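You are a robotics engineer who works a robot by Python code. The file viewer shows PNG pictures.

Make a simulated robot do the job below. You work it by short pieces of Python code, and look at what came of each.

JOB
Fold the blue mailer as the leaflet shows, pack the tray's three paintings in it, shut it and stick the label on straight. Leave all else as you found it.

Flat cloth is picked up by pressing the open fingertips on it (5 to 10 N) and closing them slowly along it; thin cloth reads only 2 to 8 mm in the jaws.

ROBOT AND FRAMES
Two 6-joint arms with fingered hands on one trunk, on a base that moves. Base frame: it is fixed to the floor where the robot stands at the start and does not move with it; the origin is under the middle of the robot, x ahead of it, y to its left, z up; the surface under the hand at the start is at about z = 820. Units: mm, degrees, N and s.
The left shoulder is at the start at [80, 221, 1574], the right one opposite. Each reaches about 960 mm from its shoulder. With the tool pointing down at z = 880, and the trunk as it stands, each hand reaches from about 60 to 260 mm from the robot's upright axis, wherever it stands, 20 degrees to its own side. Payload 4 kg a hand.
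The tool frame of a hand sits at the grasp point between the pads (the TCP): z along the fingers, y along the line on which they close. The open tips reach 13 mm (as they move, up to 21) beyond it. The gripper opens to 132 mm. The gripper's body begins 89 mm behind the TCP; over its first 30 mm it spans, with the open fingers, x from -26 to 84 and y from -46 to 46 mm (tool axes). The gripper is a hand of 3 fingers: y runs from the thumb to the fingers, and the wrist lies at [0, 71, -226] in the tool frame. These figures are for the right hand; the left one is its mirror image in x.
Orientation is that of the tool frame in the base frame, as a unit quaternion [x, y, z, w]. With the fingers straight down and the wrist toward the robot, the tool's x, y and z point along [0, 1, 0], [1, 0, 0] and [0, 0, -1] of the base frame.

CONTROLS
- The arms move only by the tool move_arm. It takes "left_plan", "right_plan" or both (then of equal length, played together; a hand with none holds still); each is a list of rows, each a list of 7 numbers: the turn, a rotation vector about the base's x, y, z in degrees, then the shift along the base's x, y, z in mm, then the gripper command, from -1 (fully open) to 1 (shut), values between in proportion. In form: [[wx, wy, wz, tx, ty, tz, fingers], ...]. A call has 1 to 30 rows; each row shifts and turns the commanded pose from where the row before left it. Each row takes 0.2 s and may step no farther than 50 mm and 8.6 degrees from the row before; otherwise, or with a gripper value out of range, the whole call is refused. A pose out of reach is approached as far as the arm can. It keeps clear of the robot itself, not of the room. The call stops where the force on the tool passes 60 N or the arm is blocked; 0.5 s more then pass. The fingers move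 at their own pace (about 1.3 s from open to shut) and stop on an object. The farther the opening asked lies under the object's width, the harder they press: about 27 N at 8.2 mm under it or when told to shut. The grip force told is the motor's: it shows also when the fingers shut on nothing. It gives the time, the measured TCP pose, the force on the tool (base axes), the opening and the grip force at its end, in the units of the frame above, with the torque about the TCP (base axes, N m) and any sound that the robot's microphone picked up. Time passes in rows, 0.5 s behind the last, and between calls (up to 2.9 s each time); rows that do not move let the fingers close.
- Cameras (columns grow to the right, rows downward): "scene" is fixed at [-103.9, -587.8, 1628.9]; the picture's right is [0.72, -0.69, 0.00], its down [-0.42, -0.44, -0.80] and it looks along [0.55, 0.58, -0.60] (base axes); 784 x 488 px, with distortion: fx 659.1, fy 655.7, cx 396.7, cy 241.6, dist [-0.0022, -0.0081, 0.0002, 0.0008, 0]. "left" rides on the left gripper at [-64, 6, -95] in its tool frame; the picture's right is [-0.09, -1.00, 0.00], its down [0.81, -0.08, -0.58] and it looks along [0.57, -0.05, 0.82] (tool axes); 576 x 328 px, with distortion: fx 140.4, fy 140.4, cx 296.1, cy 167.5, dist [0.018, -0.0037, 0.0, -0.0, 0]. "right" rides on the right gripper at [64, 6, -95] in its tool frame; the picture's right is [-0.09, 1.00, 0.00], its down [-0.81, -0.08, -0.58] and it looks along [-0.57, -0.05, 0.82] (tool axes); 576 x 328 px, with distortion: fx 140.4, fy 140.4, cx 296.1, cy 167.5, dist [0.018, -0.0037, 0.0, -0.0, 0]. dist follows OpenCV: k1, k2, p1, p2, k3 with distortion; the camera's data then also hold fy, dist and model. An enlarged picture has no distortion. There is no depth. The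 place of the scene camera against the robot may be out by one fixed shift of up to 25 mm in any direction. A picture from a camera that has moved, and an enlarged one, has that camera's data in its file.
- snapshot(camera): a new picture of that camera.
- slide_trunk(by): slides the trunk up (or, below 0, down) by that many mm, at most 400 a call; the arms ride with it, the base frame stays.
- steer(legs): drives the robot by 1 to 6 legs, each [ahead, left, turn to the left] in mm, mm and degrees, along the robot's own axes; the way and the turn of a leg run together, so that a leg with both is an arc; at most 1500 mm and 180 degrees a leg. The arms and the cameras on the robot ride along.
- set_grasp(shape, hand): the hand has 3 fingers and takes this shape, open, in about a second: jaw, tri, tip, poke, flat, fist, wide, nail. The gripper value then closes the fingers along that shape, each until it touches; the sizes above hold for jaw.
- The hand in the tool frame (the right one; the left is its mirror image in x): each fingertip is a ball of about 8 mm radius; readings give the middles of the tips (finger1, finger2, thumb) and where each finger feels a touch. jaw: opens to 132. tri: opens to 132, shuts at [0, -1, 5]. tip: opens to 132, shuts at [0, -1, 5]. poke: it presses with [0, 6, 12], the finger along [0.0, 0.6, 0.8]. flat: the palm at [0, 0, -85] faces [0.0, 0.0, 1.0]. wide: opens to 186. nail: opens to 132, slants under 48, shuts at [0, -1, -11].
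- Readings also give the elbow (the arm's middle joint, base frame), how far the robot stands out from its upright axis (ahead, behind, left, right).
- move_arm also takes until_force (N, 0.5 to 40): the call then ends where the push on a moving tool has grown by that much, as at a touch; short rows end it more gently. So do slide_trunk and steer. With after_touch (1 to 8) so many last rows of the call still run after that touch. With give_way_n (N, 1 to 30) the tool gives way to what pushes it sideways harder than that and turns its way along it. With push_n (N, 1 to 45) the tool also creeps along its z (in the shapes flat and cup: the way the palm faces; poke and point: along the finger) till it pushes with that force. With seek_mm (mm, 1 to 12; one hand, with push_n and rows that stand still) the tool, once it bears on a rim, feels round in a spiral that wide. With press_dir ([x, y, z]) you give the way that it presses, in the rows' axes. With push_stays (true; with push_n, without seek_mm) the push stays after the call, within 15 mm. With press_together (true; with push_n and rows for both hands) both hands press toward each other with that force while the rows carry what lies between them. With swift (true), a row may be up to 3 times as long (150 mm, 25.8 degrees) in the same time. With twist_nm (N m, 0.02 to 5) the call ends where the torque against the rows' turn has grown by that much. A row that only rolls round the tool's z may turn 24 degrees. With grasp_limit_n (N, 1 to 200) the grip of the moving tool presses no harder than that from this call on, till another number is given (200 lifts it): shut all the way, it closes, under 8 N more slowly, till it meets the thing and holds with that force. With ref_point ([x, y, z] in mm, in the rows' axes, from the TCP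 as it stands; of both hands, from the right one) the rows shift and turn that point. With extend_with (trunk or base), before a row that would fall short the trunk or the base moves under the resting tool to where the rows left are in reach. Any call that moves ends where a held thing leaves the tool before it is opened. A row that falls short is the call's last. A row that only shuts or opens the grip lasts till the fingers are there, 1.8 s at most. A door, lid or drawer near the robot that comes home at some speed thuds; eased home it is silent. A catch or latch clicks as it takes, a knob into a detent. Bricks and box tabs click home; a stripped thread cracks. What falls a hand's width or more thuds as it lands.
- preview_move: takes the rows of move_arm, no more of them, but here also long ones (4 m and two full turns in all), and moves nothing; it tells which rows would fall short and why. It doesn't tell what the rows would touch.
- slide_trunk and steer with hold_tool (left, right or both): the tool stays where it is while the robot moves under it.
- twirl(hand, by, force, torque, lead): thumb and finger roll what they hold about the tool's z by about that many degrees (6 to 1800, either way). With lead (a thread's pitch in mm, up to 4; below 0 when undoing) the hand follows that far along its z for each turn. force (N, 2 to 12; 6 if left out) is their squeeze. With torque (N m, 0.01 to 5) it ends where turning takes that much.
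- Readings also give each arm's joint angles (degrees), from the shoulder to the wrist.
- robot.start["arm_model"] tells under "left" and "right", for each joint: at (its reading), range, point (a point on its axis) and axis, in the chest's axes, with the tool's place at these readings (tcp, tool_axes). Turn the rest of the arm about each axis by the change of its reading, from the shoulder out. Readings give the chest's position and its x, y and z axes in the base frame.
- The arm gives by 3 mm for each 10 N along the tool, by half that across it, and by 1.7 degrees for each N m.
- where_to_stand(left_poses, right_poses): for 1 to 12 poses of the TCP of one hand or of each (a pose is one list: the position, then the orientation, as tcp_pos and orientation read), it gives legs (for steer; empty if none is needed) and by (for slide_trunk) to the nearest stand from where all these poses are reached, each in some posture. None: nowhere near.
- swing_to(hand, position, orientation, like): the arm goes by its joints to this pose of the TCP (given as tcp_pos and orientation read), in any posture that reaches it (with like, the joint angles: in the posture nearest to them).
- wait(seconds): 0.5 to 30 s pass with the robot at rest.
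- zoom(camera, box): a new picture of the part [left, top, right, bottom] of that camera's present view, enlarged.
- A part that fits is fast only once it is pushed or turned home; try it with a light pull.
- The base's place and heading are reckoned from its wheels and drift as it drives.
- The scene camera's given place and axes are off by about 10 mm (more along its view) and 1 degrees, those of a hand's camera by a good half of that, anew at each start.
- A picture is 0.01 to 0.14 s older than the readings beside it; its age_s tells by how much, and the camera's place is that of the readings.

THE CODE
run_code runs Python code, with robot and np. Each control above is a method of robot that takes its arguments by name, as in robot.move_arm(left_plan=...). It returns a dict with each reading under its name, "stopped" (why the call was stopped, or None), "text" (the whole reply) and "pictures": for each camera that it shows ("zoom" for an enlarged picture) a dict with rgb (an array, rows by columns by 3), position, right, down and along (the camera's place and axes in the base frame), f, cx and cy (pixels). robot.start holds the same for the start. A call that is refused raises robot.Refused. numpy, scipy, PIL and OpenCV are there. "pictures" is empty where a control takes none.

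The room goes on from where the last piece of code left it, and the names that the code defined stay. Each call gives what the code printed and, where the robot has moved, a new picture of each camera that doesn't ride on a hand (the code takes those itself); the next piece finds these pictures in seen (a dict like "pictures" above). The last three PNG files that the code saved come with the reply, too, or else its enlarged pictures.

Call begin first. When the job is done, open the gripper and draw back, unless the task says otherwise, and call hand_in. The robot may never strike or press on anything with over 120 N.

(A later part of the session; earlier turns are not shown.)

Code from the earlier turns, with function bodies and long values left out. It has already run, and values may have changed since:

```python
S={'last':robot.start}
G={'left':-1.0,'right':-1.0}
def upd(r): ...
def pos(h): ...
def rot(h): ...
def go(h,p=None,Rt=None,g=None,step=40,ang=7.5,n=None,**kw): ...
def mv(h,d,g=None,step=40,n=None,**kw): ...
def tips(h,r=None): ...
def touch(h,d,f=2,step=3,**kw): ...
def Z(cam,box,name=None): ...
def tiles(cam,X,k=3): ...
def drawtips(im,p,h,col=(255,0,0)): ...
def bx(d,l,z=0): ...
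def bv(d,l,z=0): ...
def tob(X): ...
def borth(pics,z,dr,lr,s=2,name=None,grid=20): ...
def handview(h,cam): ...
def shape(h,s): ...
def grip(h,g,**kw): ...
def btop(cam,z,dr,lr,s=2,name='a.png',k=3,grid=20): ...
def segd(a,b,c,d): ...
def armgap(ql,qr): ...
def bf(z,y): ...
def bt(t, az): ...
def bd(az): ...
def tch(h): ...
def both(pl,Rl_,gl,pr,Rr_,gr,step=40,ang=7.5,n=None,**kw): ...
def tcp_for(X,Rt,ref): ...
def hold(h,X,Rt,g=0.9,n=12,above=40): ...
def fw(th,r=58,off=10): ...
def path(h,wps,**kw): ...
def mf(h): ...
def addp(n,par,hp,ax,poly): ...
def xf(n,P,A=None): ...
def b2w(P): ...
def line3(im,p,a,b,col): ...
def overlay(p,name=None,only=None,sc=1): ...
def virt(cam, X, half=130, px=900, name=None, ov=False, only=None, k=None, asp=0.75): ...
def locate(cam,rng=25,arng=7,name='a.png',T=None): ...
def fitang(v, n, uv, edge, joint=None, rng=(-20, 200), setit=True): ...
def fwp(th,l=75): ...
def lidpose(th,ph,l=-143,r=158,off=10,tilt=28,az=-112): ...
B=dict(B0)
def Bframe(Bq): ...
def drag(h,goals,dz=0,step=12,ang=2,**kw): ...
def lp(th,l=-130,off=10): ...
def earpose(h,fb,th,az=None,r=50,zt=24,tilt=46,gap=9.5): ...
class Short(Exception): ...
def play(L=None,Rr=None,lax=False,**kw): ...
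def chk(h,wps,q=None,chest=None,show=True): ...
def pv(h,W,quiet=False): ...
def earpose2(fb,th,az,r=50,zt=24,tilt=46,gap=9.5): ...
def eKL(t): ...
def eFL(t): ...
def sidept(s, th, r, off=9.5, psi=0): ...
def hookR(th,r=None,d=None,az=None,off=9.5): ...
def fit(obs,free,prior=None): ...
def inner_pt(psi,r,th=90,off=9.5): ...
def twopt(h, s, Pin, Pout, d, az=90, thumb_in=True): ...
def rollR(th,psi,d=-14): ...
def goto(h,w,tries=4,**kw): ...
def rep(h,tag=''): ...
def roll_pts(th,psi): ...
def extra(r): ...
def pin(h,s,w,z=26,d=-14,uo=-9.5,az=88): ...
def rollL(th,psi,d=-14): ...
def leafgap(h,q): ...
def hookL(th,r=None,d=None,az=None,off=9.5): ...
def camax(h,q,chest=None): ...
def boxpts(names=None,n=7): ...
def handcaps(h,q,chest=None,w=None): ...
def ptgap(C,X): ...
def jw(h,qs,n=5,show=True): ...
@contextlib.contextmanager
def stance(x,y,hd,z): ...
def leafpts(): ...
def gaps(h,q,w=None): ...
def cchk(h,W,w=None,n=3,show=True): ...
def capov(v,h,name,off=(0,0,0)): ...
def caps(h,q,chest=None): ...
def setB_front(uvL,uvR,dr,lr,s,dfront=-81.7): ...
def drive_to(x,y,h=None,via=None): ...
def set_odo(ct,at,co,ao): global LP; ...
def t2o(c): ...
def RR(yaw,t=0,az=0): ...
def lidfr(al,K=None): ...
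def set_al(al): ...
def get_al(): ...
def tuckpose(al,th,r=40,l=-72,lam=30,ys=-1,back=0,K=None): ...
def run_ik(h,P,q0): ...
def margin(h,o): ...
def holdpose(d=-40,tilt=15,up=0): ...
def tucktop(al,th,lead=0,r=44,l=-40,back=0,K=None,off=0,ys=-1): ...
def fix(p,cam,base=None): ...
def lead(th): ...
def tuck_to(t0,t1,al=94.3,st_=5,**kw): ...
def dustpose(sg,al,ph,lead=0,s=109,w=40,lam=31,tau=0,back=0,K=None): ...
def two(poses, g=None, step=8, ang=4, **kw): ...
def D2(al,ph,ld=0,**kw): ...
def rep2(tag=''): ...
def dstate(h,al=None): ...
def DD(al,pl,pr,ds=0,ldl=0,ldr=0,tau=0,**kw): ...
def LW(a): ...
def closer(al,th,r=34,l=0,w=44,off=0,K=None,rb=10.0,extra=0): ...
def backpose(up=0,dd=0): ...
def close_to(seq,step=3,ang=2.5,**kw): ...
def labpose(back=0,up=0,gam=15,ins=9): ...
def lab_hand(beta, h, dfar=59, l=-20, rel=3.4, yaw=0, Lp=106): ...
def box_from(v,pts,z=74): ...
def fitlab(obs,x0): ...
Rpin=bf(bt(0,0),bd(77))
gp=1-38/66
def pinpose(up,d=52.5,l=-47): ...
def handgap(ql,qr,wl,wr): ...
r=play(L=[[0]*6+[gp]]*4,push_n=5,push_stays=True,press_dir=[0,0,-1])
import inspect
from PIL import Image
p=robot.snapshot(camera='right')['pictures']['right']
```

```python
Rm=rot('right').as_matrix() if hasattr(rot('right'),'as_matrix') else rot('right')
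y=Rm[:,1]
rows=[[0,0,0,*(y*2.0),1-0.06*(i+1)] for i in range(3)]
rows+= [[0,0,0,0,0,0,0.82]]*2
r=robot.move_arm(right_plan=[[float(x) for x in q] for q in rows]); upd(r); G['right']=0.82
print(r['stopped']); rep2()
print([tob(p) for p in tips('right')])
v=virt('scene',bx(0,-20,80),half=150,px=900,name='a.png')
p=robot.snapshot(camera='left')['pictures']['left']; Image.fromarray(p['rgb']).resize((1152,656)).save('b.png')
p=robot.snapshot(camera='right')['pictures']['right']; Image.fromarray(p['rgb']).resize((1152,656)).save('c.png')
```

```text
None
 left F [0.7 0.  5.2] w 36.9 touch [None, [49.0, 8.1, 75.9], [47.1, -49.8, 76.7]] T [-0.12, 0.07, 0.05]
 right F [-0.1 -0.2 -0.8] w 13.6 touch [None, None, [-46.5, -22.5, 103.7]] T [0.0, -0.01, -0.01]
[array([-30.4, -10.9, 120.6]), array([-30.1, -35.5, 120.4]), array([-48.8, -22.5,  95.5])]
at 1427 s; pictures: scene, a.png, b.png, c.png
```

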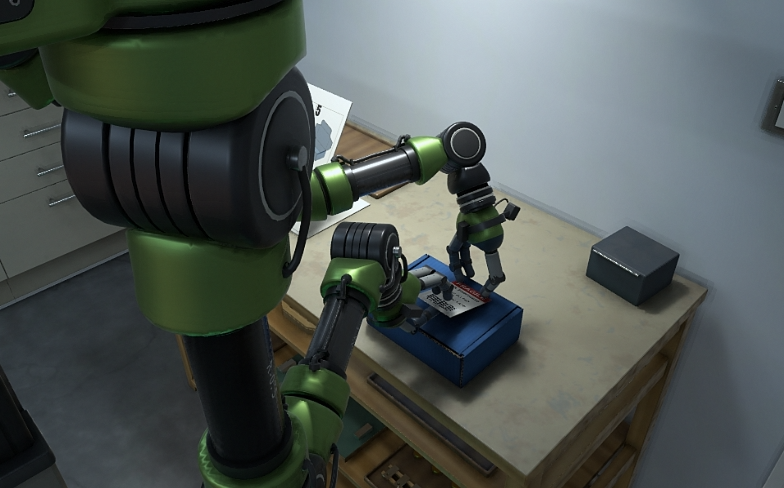

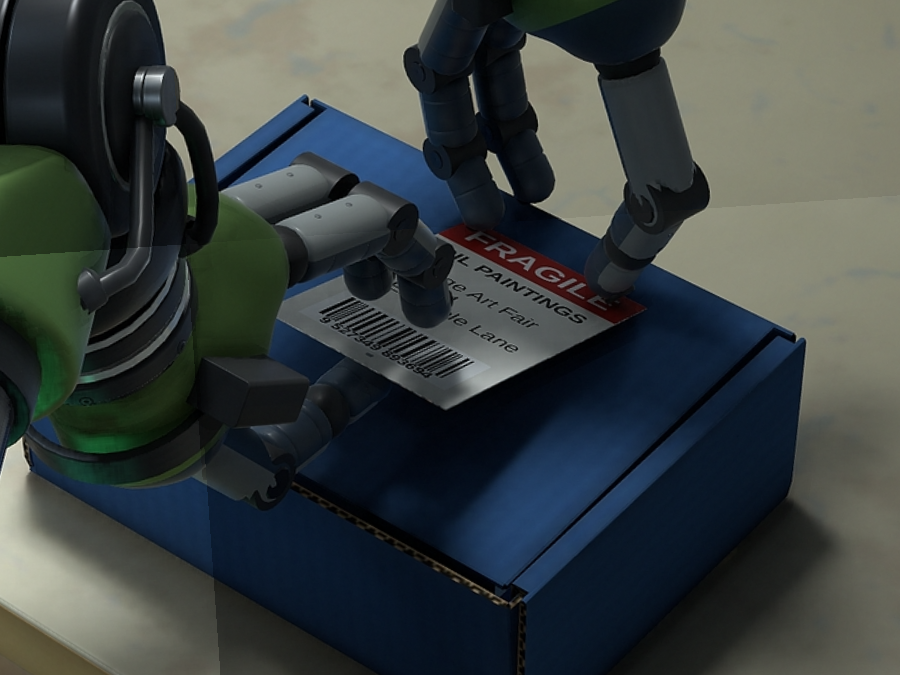

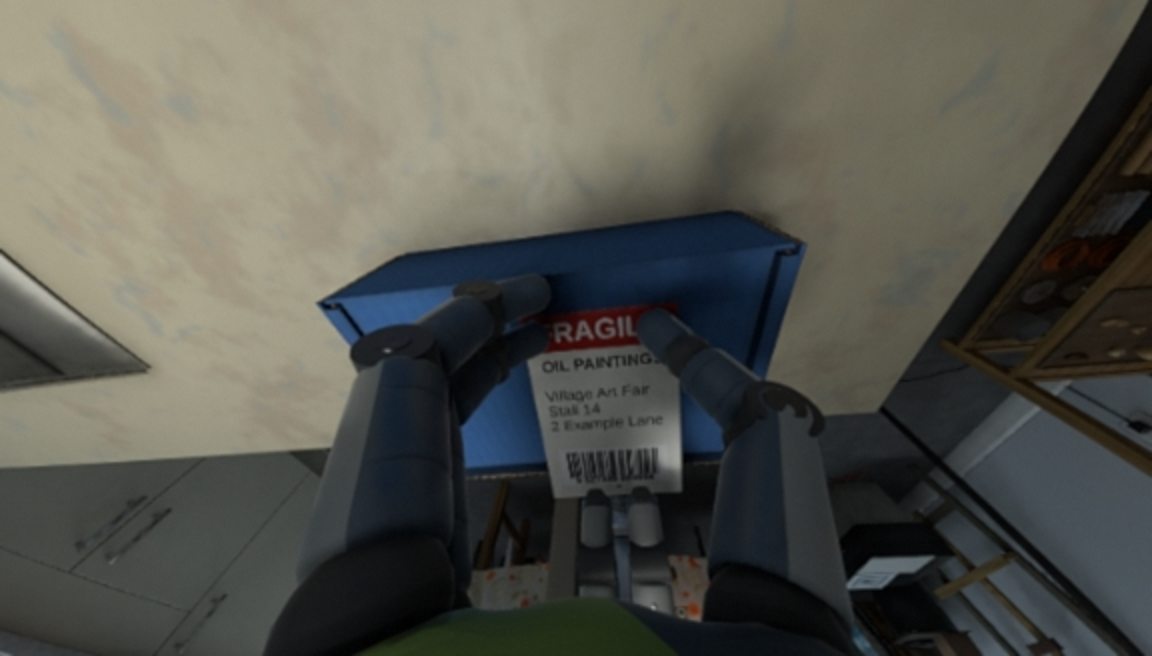

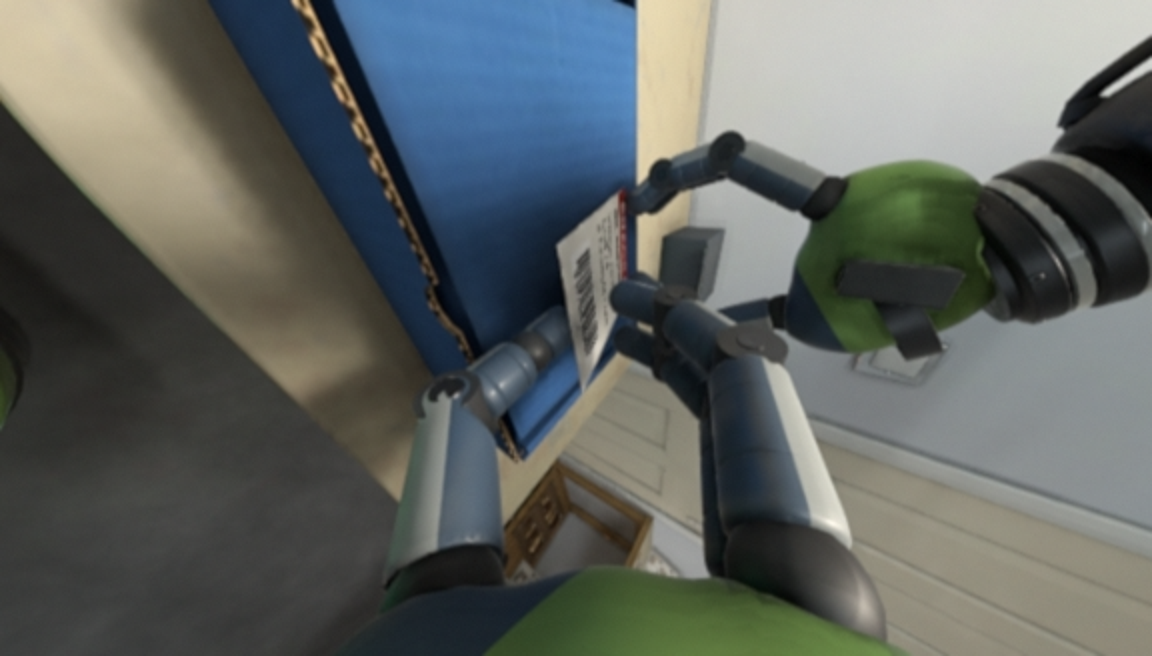

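```python
d=bv(-1,0,0)
rows=[[0,0,0,*(d*2.5+np.array([0,0,0.1])),0.82] for i in range(11)]
r=robot.move_arm(right_plan=[[float(x) for x in q] for q in rows]); upd(r)
print(r['stopped'], r.get('sound')); rep2()
print([tob(p) for p in tips('right')])
v=virt('scene',bx(0,-20,80),half=150,px=900,name='a.png')
p=robot.snapshot(camera='left')['pictures']['left']; Image.fromarray(p['rgb']).resize((1152,656)).save('b.png')
p=robot.snapshot(camera='right')['pictures']['right']; Image.fromarray(p['rgb']).resize((1152,656)).save('c.png')
```

```text
None None
Traceback (most recent call last):
  File "code246", line 4, in <module>
    print(r['stopped'], r.get('sound')); rep2()
                                         ~~~~^^
  File "code200", line 18, in rep2
    for h in ('left','right'): print(tag,h,'F',mf(h),'w',S['last'][h+'_grip_width'],'touch',tch(h),'T',S['last'][h+'_wrist_torque'])
                                               ~~^^^
  File "code38", line 8, in mf
    def mf(h): return np.array(S['last'][h+'_mean force'])
                               ~~~~~~~~~^^^^^^^^^^^^^^^^^
KeyError: 'left_mean force'
at 1430 s; pictures: scene
```

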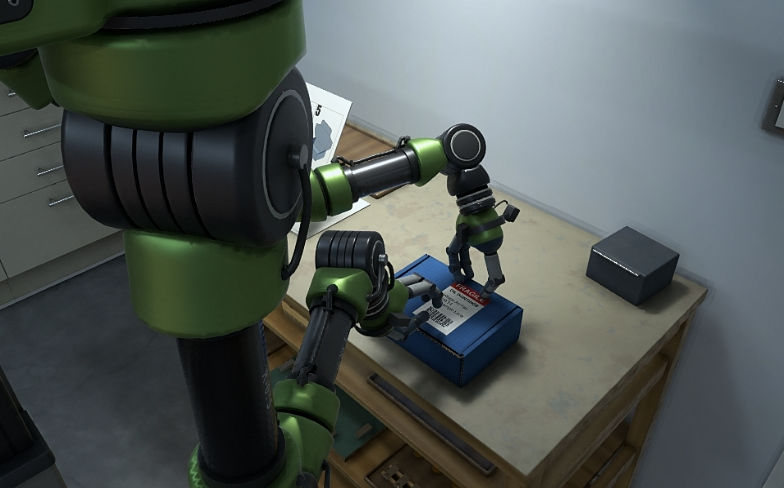

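```python
print(S['last']['text'][:1500])
upd(robot.wait(seconds=0.5)); rep2()
print([tob(p) for p in tips('right')])
v=virt('scene',bx(0,-20,75),half=150,px=900,name='a.png')
vl=btop('left',73,(-100,100),(-130,130),s=4,name='b.png')
p=robot.snapshot(camera='right')['pictures']['right']; Image.fromarray(p['rgb']).resize((1152,656)).save('c.png')
```

```text
clock: 1429.7
left_tcp_pos: [561.6, -63.8, 908.2]
left_orientation: [0.121, 0.993, 0.001, -0.001]
left_force: [-1.6, -0.1, 5.9]
left_still pressing with: 5
left_wrist_torque: [0.01, 0.02, -0.02]
left_grip_width: 38.2
left_grasp_force: 0.0
left_shape: jaw
left_fingertips: [[-11.7, 27.5, 4.7], [11.8, 27.6, 4.9], [-0.9, -27.9, 4.2]]
left_touch: [[-12.0, 25.9, 13.6], [7.2, 26.1, 15.3], [-5.3, -31.0, 13.6]]
left_joint angles: [-18.7, 32.0, 0.0, 63.1, 39.3, -88.7, 99.5]
left_elbow: [258.1, 136.0, 1142.5]
right_tcp_pos: [433.5, -64.8, 934.7]
right_orientation: [0.628, 0.615, 0.333, 0.341]
right_force: [0.1, -0.3, 0.6]
right_wrist_torque: [0.0, 0.0, 0.0]
right_grip_width: 11.9
right_grasp_force: 0.1
right_shape: jaw
right_fingertips: [[12.3, 13.8, 6.1], [-12.3, 13.9, 6.6], [-0.3, -14.8, 3.4]]
right_joint angles: [-34.4, -10.6, 0.0, 115.7, -9.0, -90.7, 31.0]
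right_elbow: [-10.0, -241.1, 1064.1]
right joints allow a turn about the tool's z of: [300.0, -310.0]
trunk travel left (down, up): [-693.0, 147.0]
robot x, y, heading: [-50.9, 3.5, -3.2]
stands out: [704.0, 290.0, 311.0, 321.0]
chest position: [-46.8, 3.1, 1440.8]
chest axes: [[0.9984, -0.0566, -0.0016], [0.0566, 0.9984, 0.0003], [0.0016, -0.0004, 1.0]]
 left F [-1.6 -0.4  4.7] w 38.5 touch [[76.3, 2.1, 74.3], [57.8, 5.3, 74.9], [56.6, -52.3, 74.1]] T [-0.02, -0.01, 0.01]
 right F [ 0.2  0.1 -0.3] w 11.9 touch None T [-0.02, 0.01, 0.0]
[array([-56.8, -11.5, 122.6]), array([-56.5, -36.1, 122.4]), array([-74.8, -24. , 100.2])]
at 1430 s; pictures: scene, a.png, b.png, c.png
```

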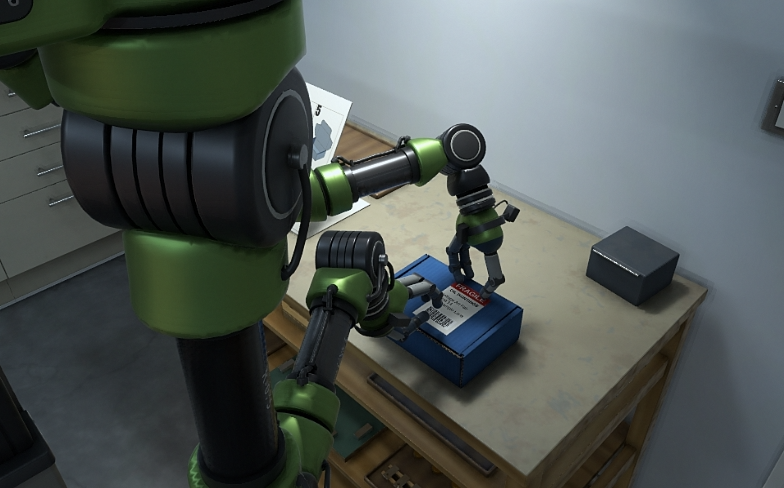

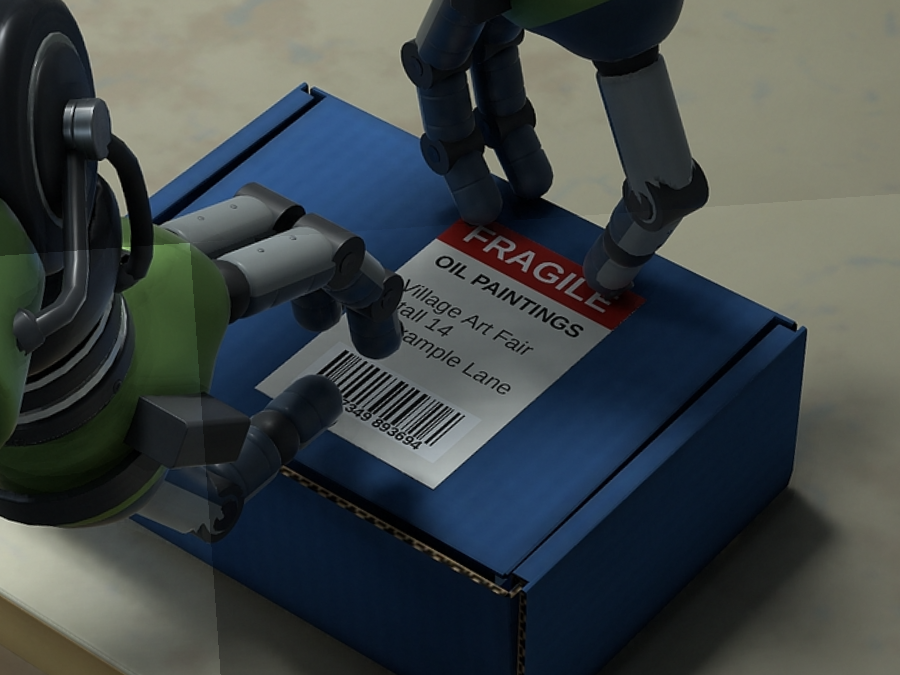

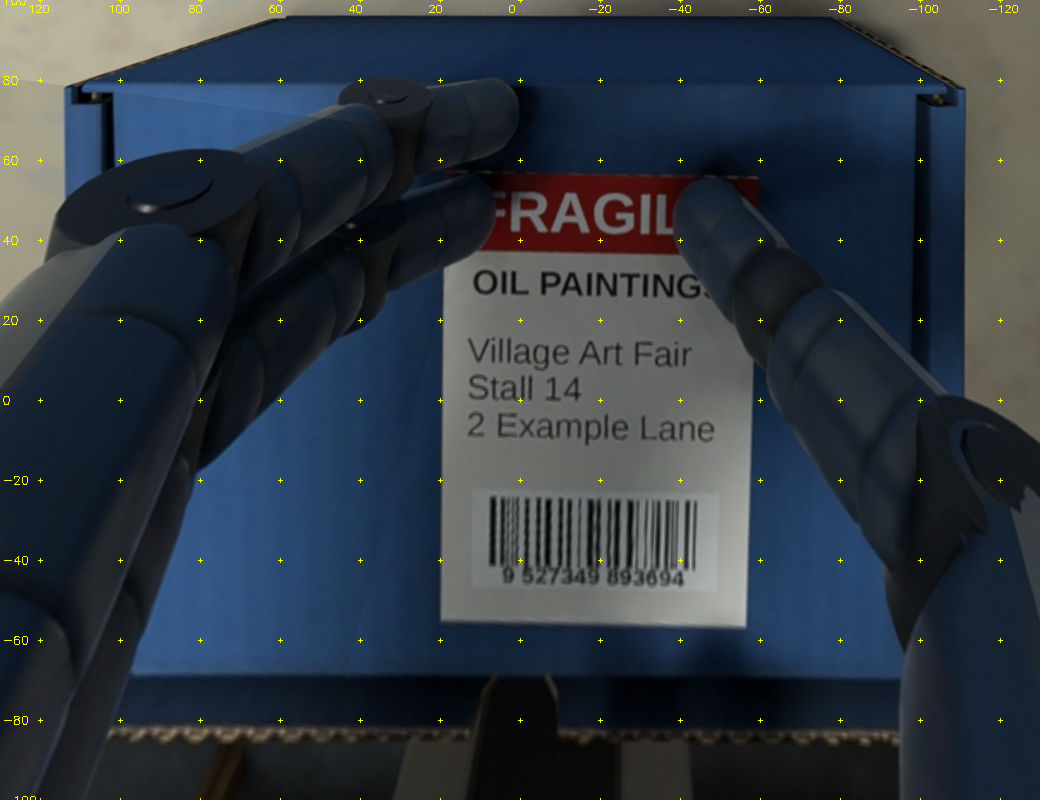

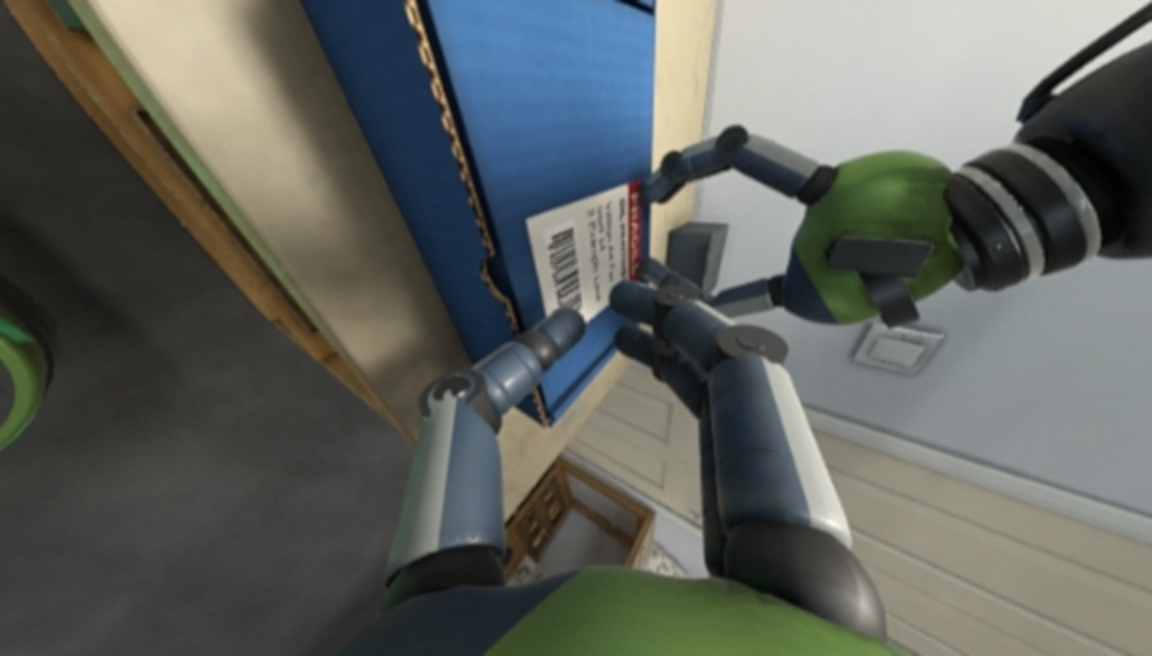

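```python
p0=pos('right'); R0=rot('right')
W=[(p0+np.array([-15,0,30.]),R0,0.82,None),(p0+np.array([-25,-150,60.]),R0,0.82,None)]
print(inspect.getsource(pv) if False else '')
print(pv('right',W))
print(pinpose(0), pos('left'), [tob(p) for p in tips('left')])
for d in (25,0,-25,-47):
    print(d,pv('left',[(pinpose(10,d),Rpin,gp,None),(pinpose(-6,d),Rpin,gp,None)]))
print(armgap)
```

```text
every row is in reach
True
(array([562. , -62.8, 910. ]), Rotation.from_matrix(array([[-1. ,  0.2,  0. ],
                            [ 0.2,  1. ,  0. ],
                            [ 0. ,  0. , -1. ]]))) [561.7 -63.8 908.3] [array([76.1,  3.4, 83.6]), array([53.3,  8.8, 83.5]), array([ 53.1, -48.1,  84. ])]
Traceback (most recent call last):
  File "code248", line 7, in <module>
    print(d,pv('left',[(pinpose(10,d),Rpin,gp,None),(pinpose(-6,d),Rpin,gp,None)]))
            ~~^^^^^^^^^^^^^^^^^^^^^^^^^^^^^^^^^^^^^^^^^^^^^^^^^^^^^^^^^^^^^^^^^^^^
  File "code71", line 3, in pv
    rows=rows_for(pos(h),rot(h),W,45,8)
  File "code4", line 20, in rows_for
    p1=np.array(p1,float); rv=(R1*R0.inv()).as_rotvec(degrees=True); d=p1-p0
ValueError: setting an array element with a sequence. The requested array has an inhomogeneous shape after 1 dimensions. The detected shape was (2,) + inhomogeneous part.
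at 1430 s; pictures: scene
```

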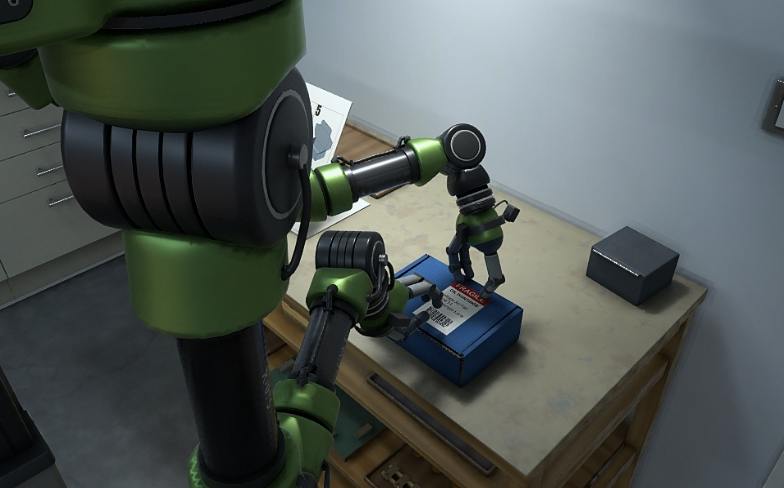

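```python
path('right',W,step=25)
upd(robot.wait(seconds=0.5)); rep2()
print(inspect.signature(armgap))
try: print('gap',armgap())
except Exception as e: print(e)
for d in (25,0,-25,-47):
    print(d,pv('left',[(*pinpose(10,d),gp,None),(*pinpose(-6,d),gp,None)]))
print(pos('right'),S['last']['right_joint angles'],S['last']['right_elbow'])
```

```text
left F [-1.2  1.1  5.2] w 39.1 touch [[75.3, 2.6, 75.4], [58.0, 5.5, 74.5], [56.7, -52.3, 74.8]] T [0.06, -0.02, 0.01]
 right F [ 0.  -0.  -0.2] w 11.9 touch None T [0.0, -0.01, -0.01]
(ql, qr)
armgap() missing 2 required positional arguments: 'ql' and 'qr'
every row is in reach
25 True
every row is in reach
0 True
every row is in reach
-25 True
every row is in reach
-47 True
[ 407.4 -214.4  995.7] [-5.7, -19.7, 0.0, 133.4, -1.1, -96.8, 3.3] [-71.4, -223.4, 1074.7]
at 1434 s; pictures: scene
```

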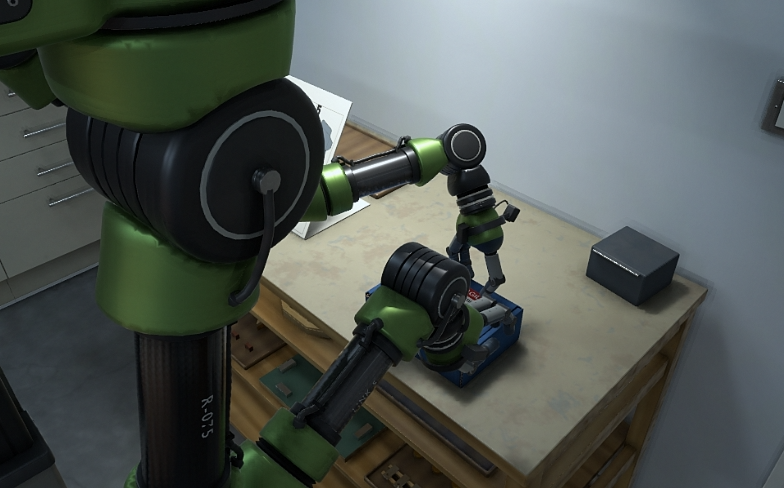

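```python
p0=pos('right'); R0=rot('right')
W=[(np.array([430,-430,990.]),R0,0.82,None)]
if pv('right',W): path('right',W,step=30)
print(pos('right'),S['last']['right_joint angles'],S['last']['right_elbow'])
def pressL(f,n=6):
    r=robot.move_arm(left_plan=[[0,0,0,0,0,0,float(gp)]]*n,push_n=f); upd(r)
    print('stopped',r['stopped'],'F',r.get('left_mean force'),'tips',[tob(p).round(1).tolist() for p in tips('left')],'touch',tch('left'), r.get('sound'))
pressL(10)
v=virt('scene',bx(0,-20,75),half=150,px=900,name='a.png')
```

```text
every row is in reach
[ 433.2 -431.9  989. ] [35.0, -4.6, 0.0, 119.5, 10.3, -101.0, -33.9] [25.8, -224.9, 1065.7]
stopped None F [-0.01, 1.17, 8.32] tips [[77.1, 2.5, 82.6], [53.4, 8.2, 82.6], [52.2, -48.0, 83.6]] touch [[75.9, 2.9, 73.6], [57.2, 7.4, 74.2], [56.5, -52.9, 73.9]] None
at 1438 s; pictures: scene, a.png
```

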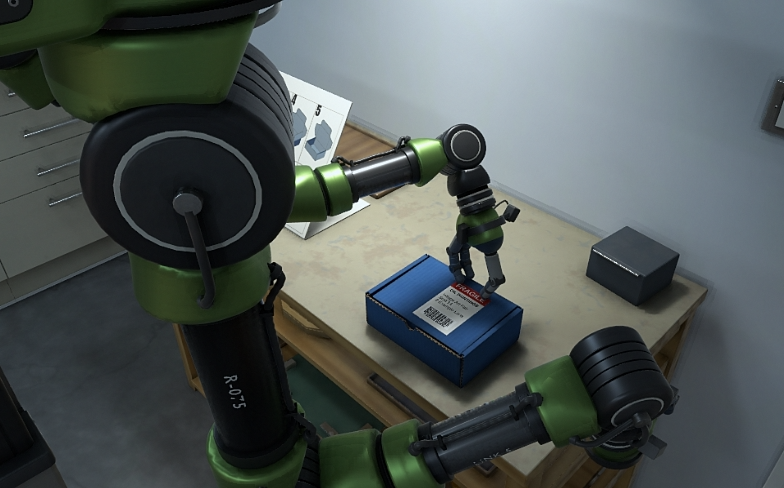

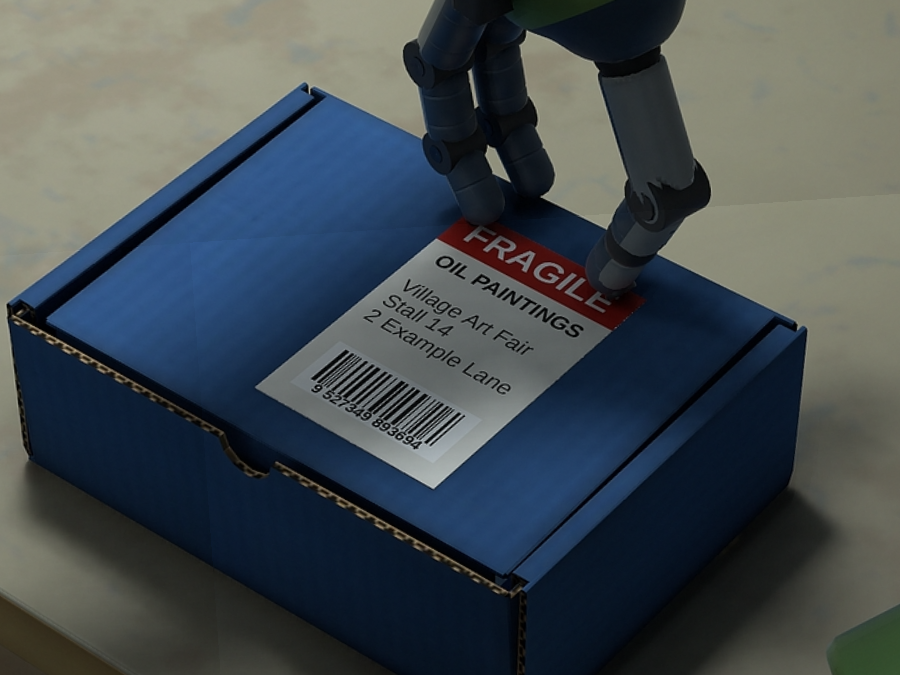

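```python
def pressAt(d,f=10,l=-47):
    mv('left',np.array([0,0,12.]),g=gp,step=5)
    p,Rt=pinpose(6,d,l); go('left',p,Rt,gp,step=15)
    p,Rt=pinpose(-1-(52-d)*0.03,d,l); go('left',p,Rt,gp,step=3)
    pressL(f,10)
pressAt(27)
pressAt(0)
v=virt('scene',bx(0,-20,75),half=150,px=900,name='a.png')
```

```text
stopped None F [-0.95, 0.86, 8.85] tips [[51.3, 4.8, 83.2], [27.5, 10.4, 83.1], [26.5, -45.8, 84.1]] touch [[53.5, 2.7, 73.7], None, None] None
stopped None F [-2.05, 0.66, 9.32] tips [[24.5, 2.6, 82.7], [1.3, 9.9, 82.7], [-0.4, -45.9, 82.9]] touch [[28.0, 2.3, 73.8], None, None] None
at 1454 s; pictures: scene, a.png
```

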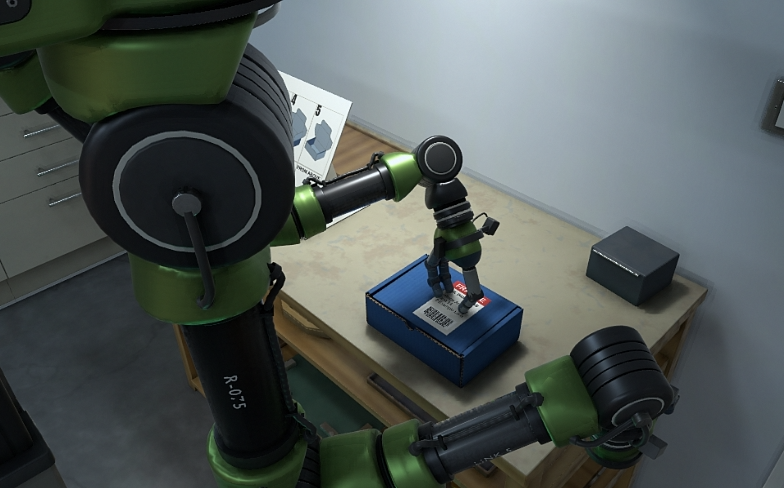

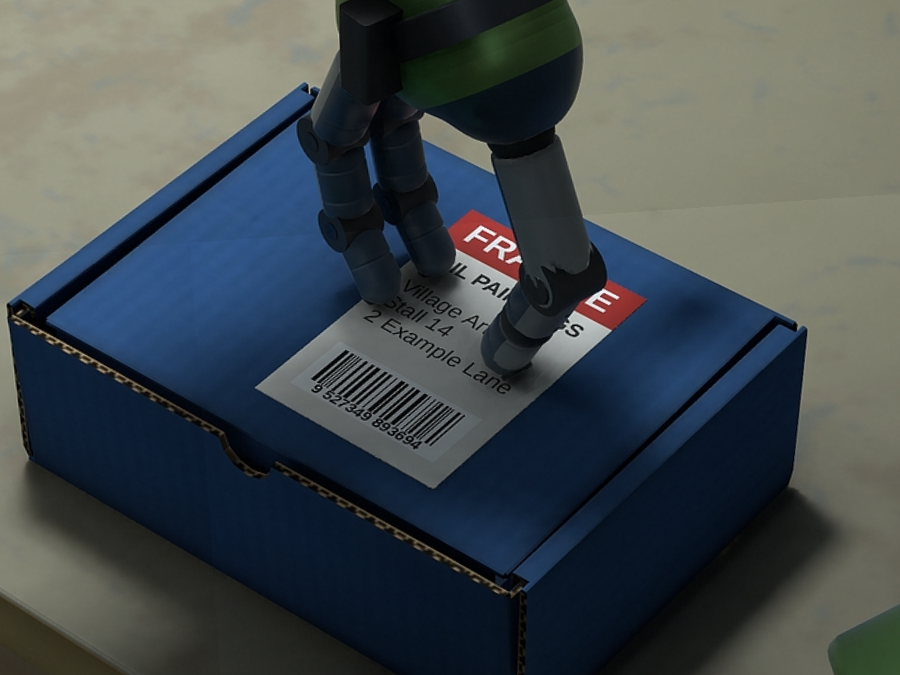

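```python
from scipy.spatial.transform import Rotation as Rot
Rl=Rot.from_rotvec([0.8,-1.9,0],degrees=True)*Rpin
def tippose(d,l,z,g,Rt=Rl):
    w=66*(1-g); th=np.array([0,-(w/2+9),4.2])
    return bx(d,l,z)-Rt.apply(th)
def pressAt(d,f=10,l=-47,g=None):
    g=gp if g is None else g
    mv('left',np.array([0,0,12.]),g=G['left'],step=5)
    zs=83.5+(d-27)*0.03
    go('left',tippose(d,l,zs+10,g),Rl,g,step=15)
    if abs(g-G.get('lastg',gp))>0.01: 
        upd(robot.move_arm(left_plan=[[0,0,0,0,0,0,float(g)]]*4)); G['lastg']=g
    go('left',tippose(d,l,zs+1.5,g),Rl,g,step=3)
    r=robot.move_arm(left_plan=[[0,0,0,0,0,0,float(g)]]*10,push_n=f); upd(r)
    print(d,l,'stopped',r['stopped'],'F',r.get('left_mean force'),'tips',[tob(p).round(1).tolist() for p in tips('left')],'touch',tch('left'), r.get('sound'))
pressAt(-24,l=-48)
pressAt(-47,l=-48)
v=virt('scene',bx(0,-20,75),half=150,px=900,name='a.png')
```

```text
-24 -48 stopped None F [-1.72, 1.14, 9.34] tips [[1.7, 3.1, 82.3], [-21.1, 8.4, 81.2], [-23.1, -47.6, 81.5]] touch [[1.9, 2.2, 72.2], [-21.1, 7.7, 71.4], [-23.0, -50.8, 70.9]] None
-47 -48 stopped None F [-1.16, 0.27, 8.77] tips [[-21.5, 1.4, 81.6], [-44.7, 6.7, 80.7], [-45.7, -49.1, 81.1]] touch [[-21.3, 1.8, 71.1], None, [-45.8, -50.6, 70.6]] None
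at 1469 s; pictures: scene, a.png
```

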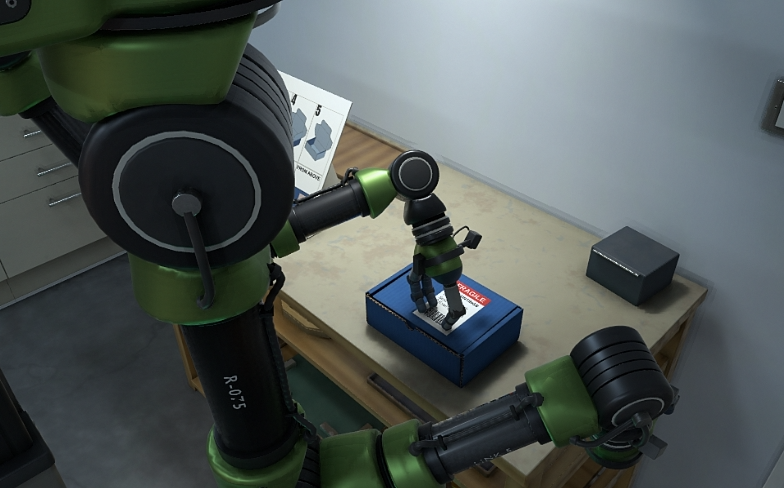

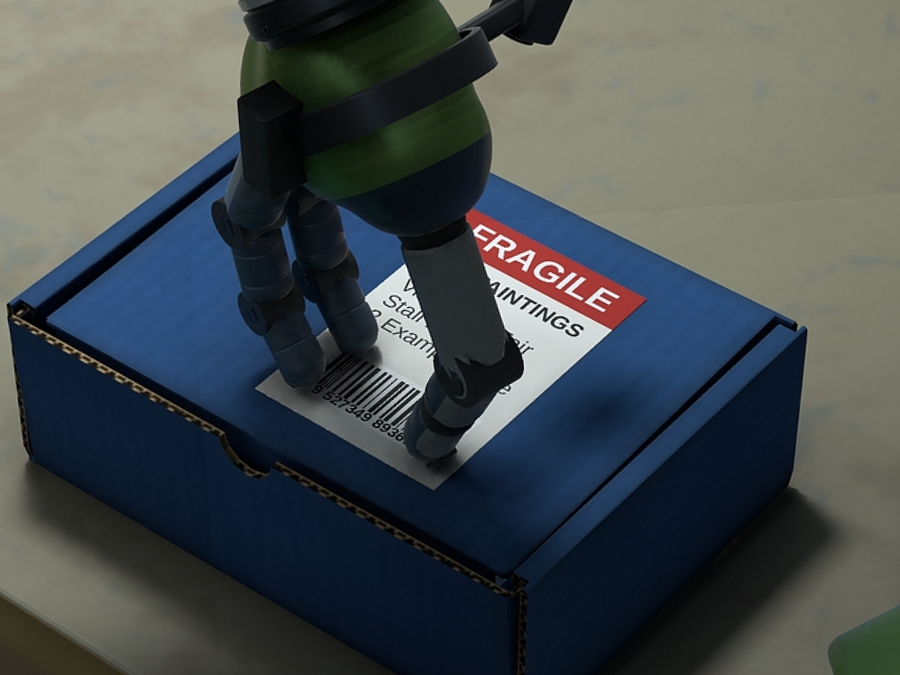

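```python
Rl=Rot.from_rotvec([0.6,-3.6,0],degrees=True)*Rpin
def tippose(d,l,z,g):
    w=66*(1-g); th=np.array([0,-(w/2+9),4.2])
    return bx(d,l,z)-Rl.apply(th)
pressAt(-48,l=-46)
Rl=Rot.from_rotvec([1.4,-2.4,0],degrees=True)*Rpin
pressAt(0,l=-48)
pressAt(25,l=-48)
Rl=Rot.from_rotvec([0.8,-2.2,0],degrees=True)*Rpin
for d in (34,-4,-40): pressAt(d,l=-31,g=0.9)
v=virt('scene',bx(0,-20,75),half=150,px=900,name='a.png')
```

```text
-48 -46 stopped None F [-1.46, 0.38, 9.05] tips [[-22.5, 4.2, 82.4], [-45.3, 10.3, 81.0], [-46.7, -45.1, 81.6]] touch [None, [-49.1, 10.6, 71.2], [-51.2, -46.4, 71.0]] None
0 -48 stopped None F [-2.06, -0.09, 8.75] tips [[23.5, 3.1, 83.3], [0.7, 9.2, 82.4], [0.3, -47.5, 82.5]] touch [None, None, [-2.7, -48.2, 71.4]] None
25 -48 stopped None F [-1.04, 0.4, 8.67] tips [[46.1, 0.4, 83.6], [23.3, 6.6, 82.7], [22.8, -50.1, 83.4]] touch [None, None, [19.7, -50.5, 72.1]] None
34 -31 stopped None F [-2.22, -0.46, 8.86] tips [[50.2, -12.3, 84.8], [27.6, -5.8, 83.4], [33.2, -32.4, 84.4]] touch [None, None, [31.0, -32.1, 72.9]] None
-4 -31 stopped None F [-2.02, -0.68, 8.95] tips [[12.5, -12.3, 83.6], [-10.1, -6.6, 81.5], [-4.1, -31.9, 83.0]] touch [None, [-12.6, -7.6, 72.4], [-6.5, -32.8, 74.0]] None
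-40 -31 stopped None F [-2.29, -0.32, 8.79] tips [[-23.3, -9.7, 81.0], [-46.4, -4.1, 79.6], [-39.7, -29.4, 80.3]] touch [None, None, [-41.5, -29.9, 70.4]] None
at 1513 s; pictures: scene, a.png
```

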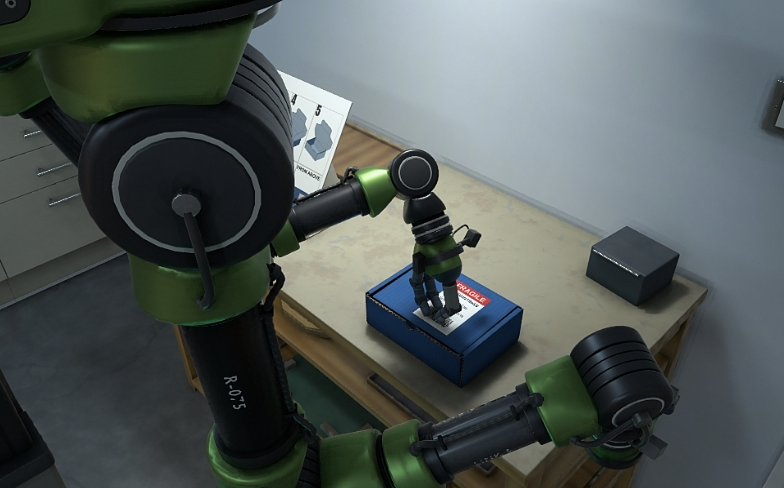

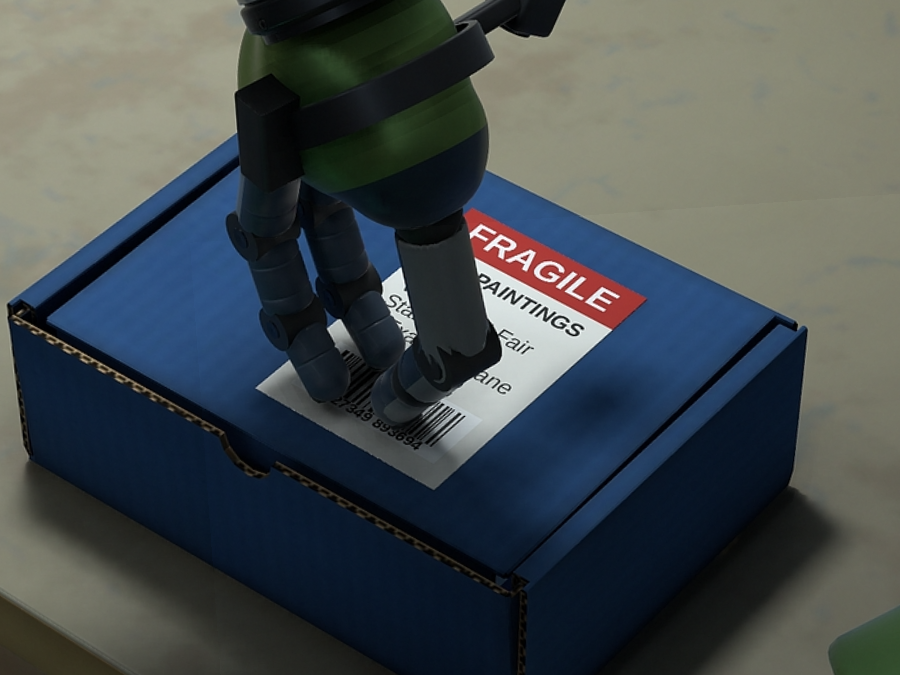

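```python
mv('left',np.array([0,0,25.]),g=0.9,step=6)
W=[(bx(20,-20,150),Rpin,-0.6,None)]
if pv('left',W): path('left',W,step=15)
upd(robot.move_arm(left_plan=[[0,0,0,0,0,0,-1.0]]*6)); G['left']=-1
vl=btop('left',73,(-100,100),(-130,130),s=4,name='b.png')
v=virt('scene',bx(0,0,55),half=170,px=1000,name='a.png')
print(S['last']['left_joint angles'])
```

```text
every row is in reach
[-20.0, 27.0, 0.0, 81.6, 40.0, -98.6, 108.8]
at 1519 s; pictures: scene, b.png, a.png
```

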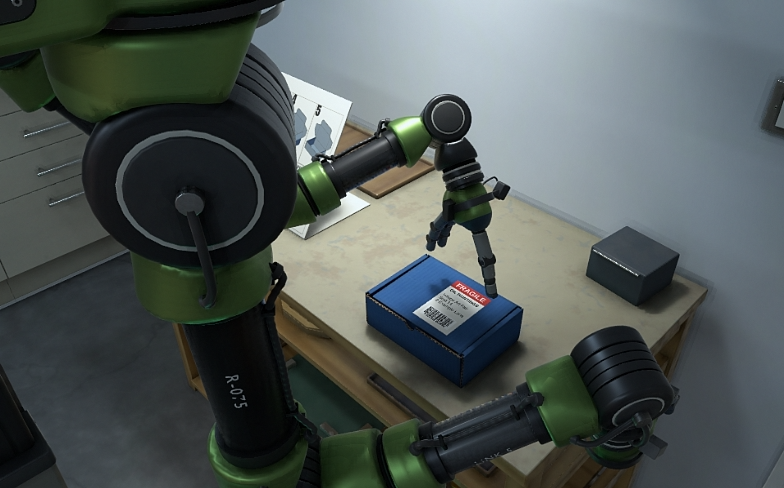

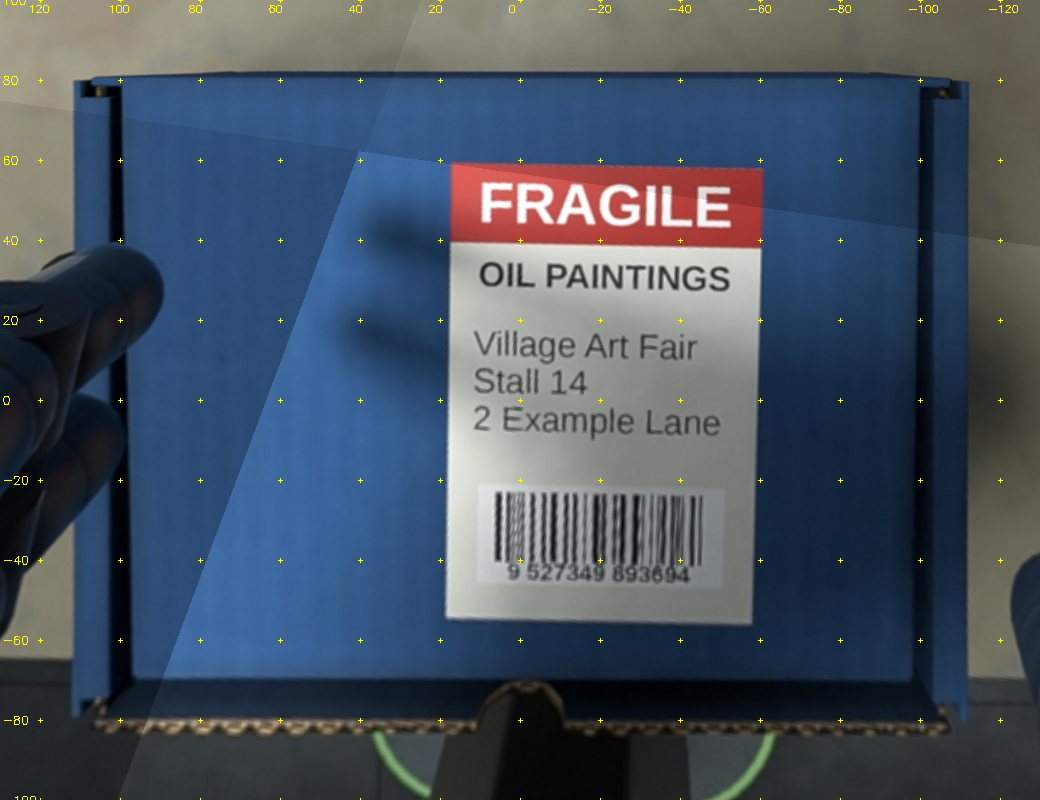

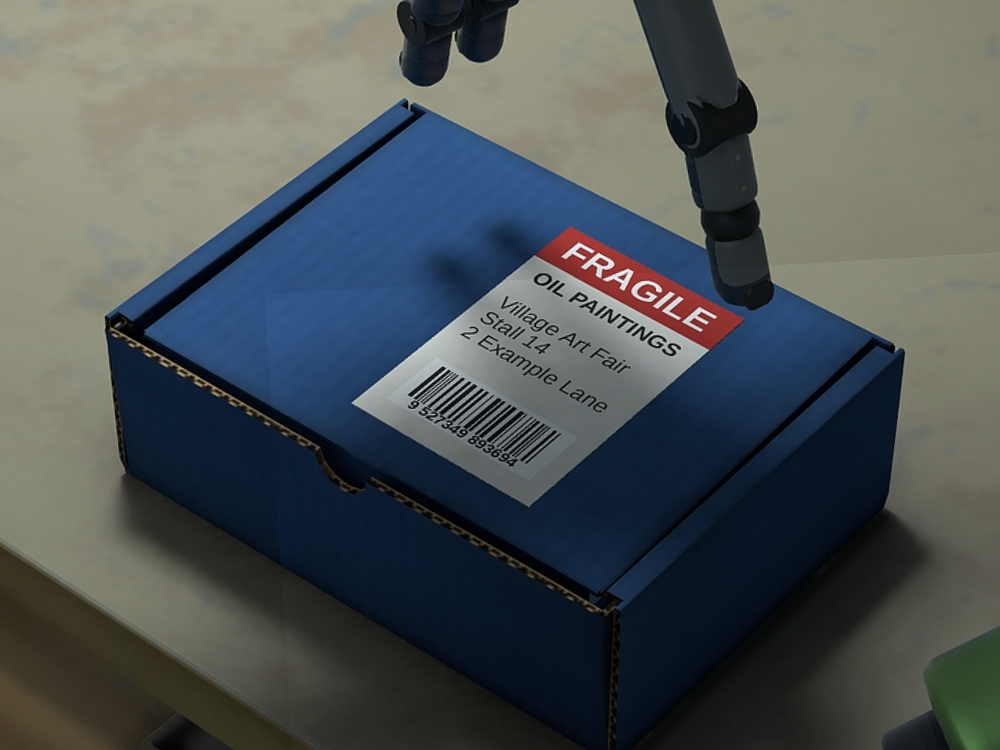

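```python
before=np.array(Image.open('a.png')).copy()
go('left',tippose(-35,-31,105,0.9),Rl,0.9,step=15)
upd(robot.move_arm(left_plan=[[0,0,0,0,0,0,0.9]]*6)); G['left']=0.9
go('left',tippose(-35,-31,84,0.9),Rl,0.9,step=4)
r=robot.move_arm(left_plan=[[0,0,0,0,0,0,0.9]]*6,push_n=3.5); upd(r); print(r.get('left_mean force'),[tob(p).round(1).tolist() for p in tips('left')])
for k in range(3):
    r=robot.move_arm(left_plan=[[0,0,0,0,-0.7,0,0.9]]*3+[[0,0,0,0,0,0,0.9]]*3,push_n=3.5); upd(r); print(r.get('left_mean force'),[tob(p).round(1).tolist() for p in tips('left')])
mv('left',np.array([0,0,25.]),g=0.9,step=6)
W=[(bx(20,-20,150),Rpin,-0.6,None)]
path('left',W,step=15)
upd(robot.move_arm(left_plan=[[0,0,0,0,0,0,-1.0]]*6)); G['left']=-1
vl=btop('left',73,(-100,100),(-130,130),s=4,name='b.png')
v=virt('scene',bx(0,0,55),half=170,px=1000,name='a.png')
```

```text
[0.0, 0.04, 1.25] [[-18.0, -11.2, 81.0], [-42.0, -5.1, 80.5], [-35.1, -31.1, 80.7]]
[-0.12, 1.22, 3.75] [[-18.2, -12.2, 81.2], [-42.2, -6.1, 80.7], [-35.3, -32.1, 80.9]]
[-0.04, 1.19, 3.09] [[-17.8, -15.1, 80.6], [-41.7, -9.0, 80.1], [-34.8, -35.7, 81.6]]
[0.04, 1.34, 3.63] [[-19.8, -18.0, 80.4], [-43.8, -12.0, 79.9], [-37.5, -37.1, 80.4]]
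at 1537 s; pictures: scene, b.png, a.png
```

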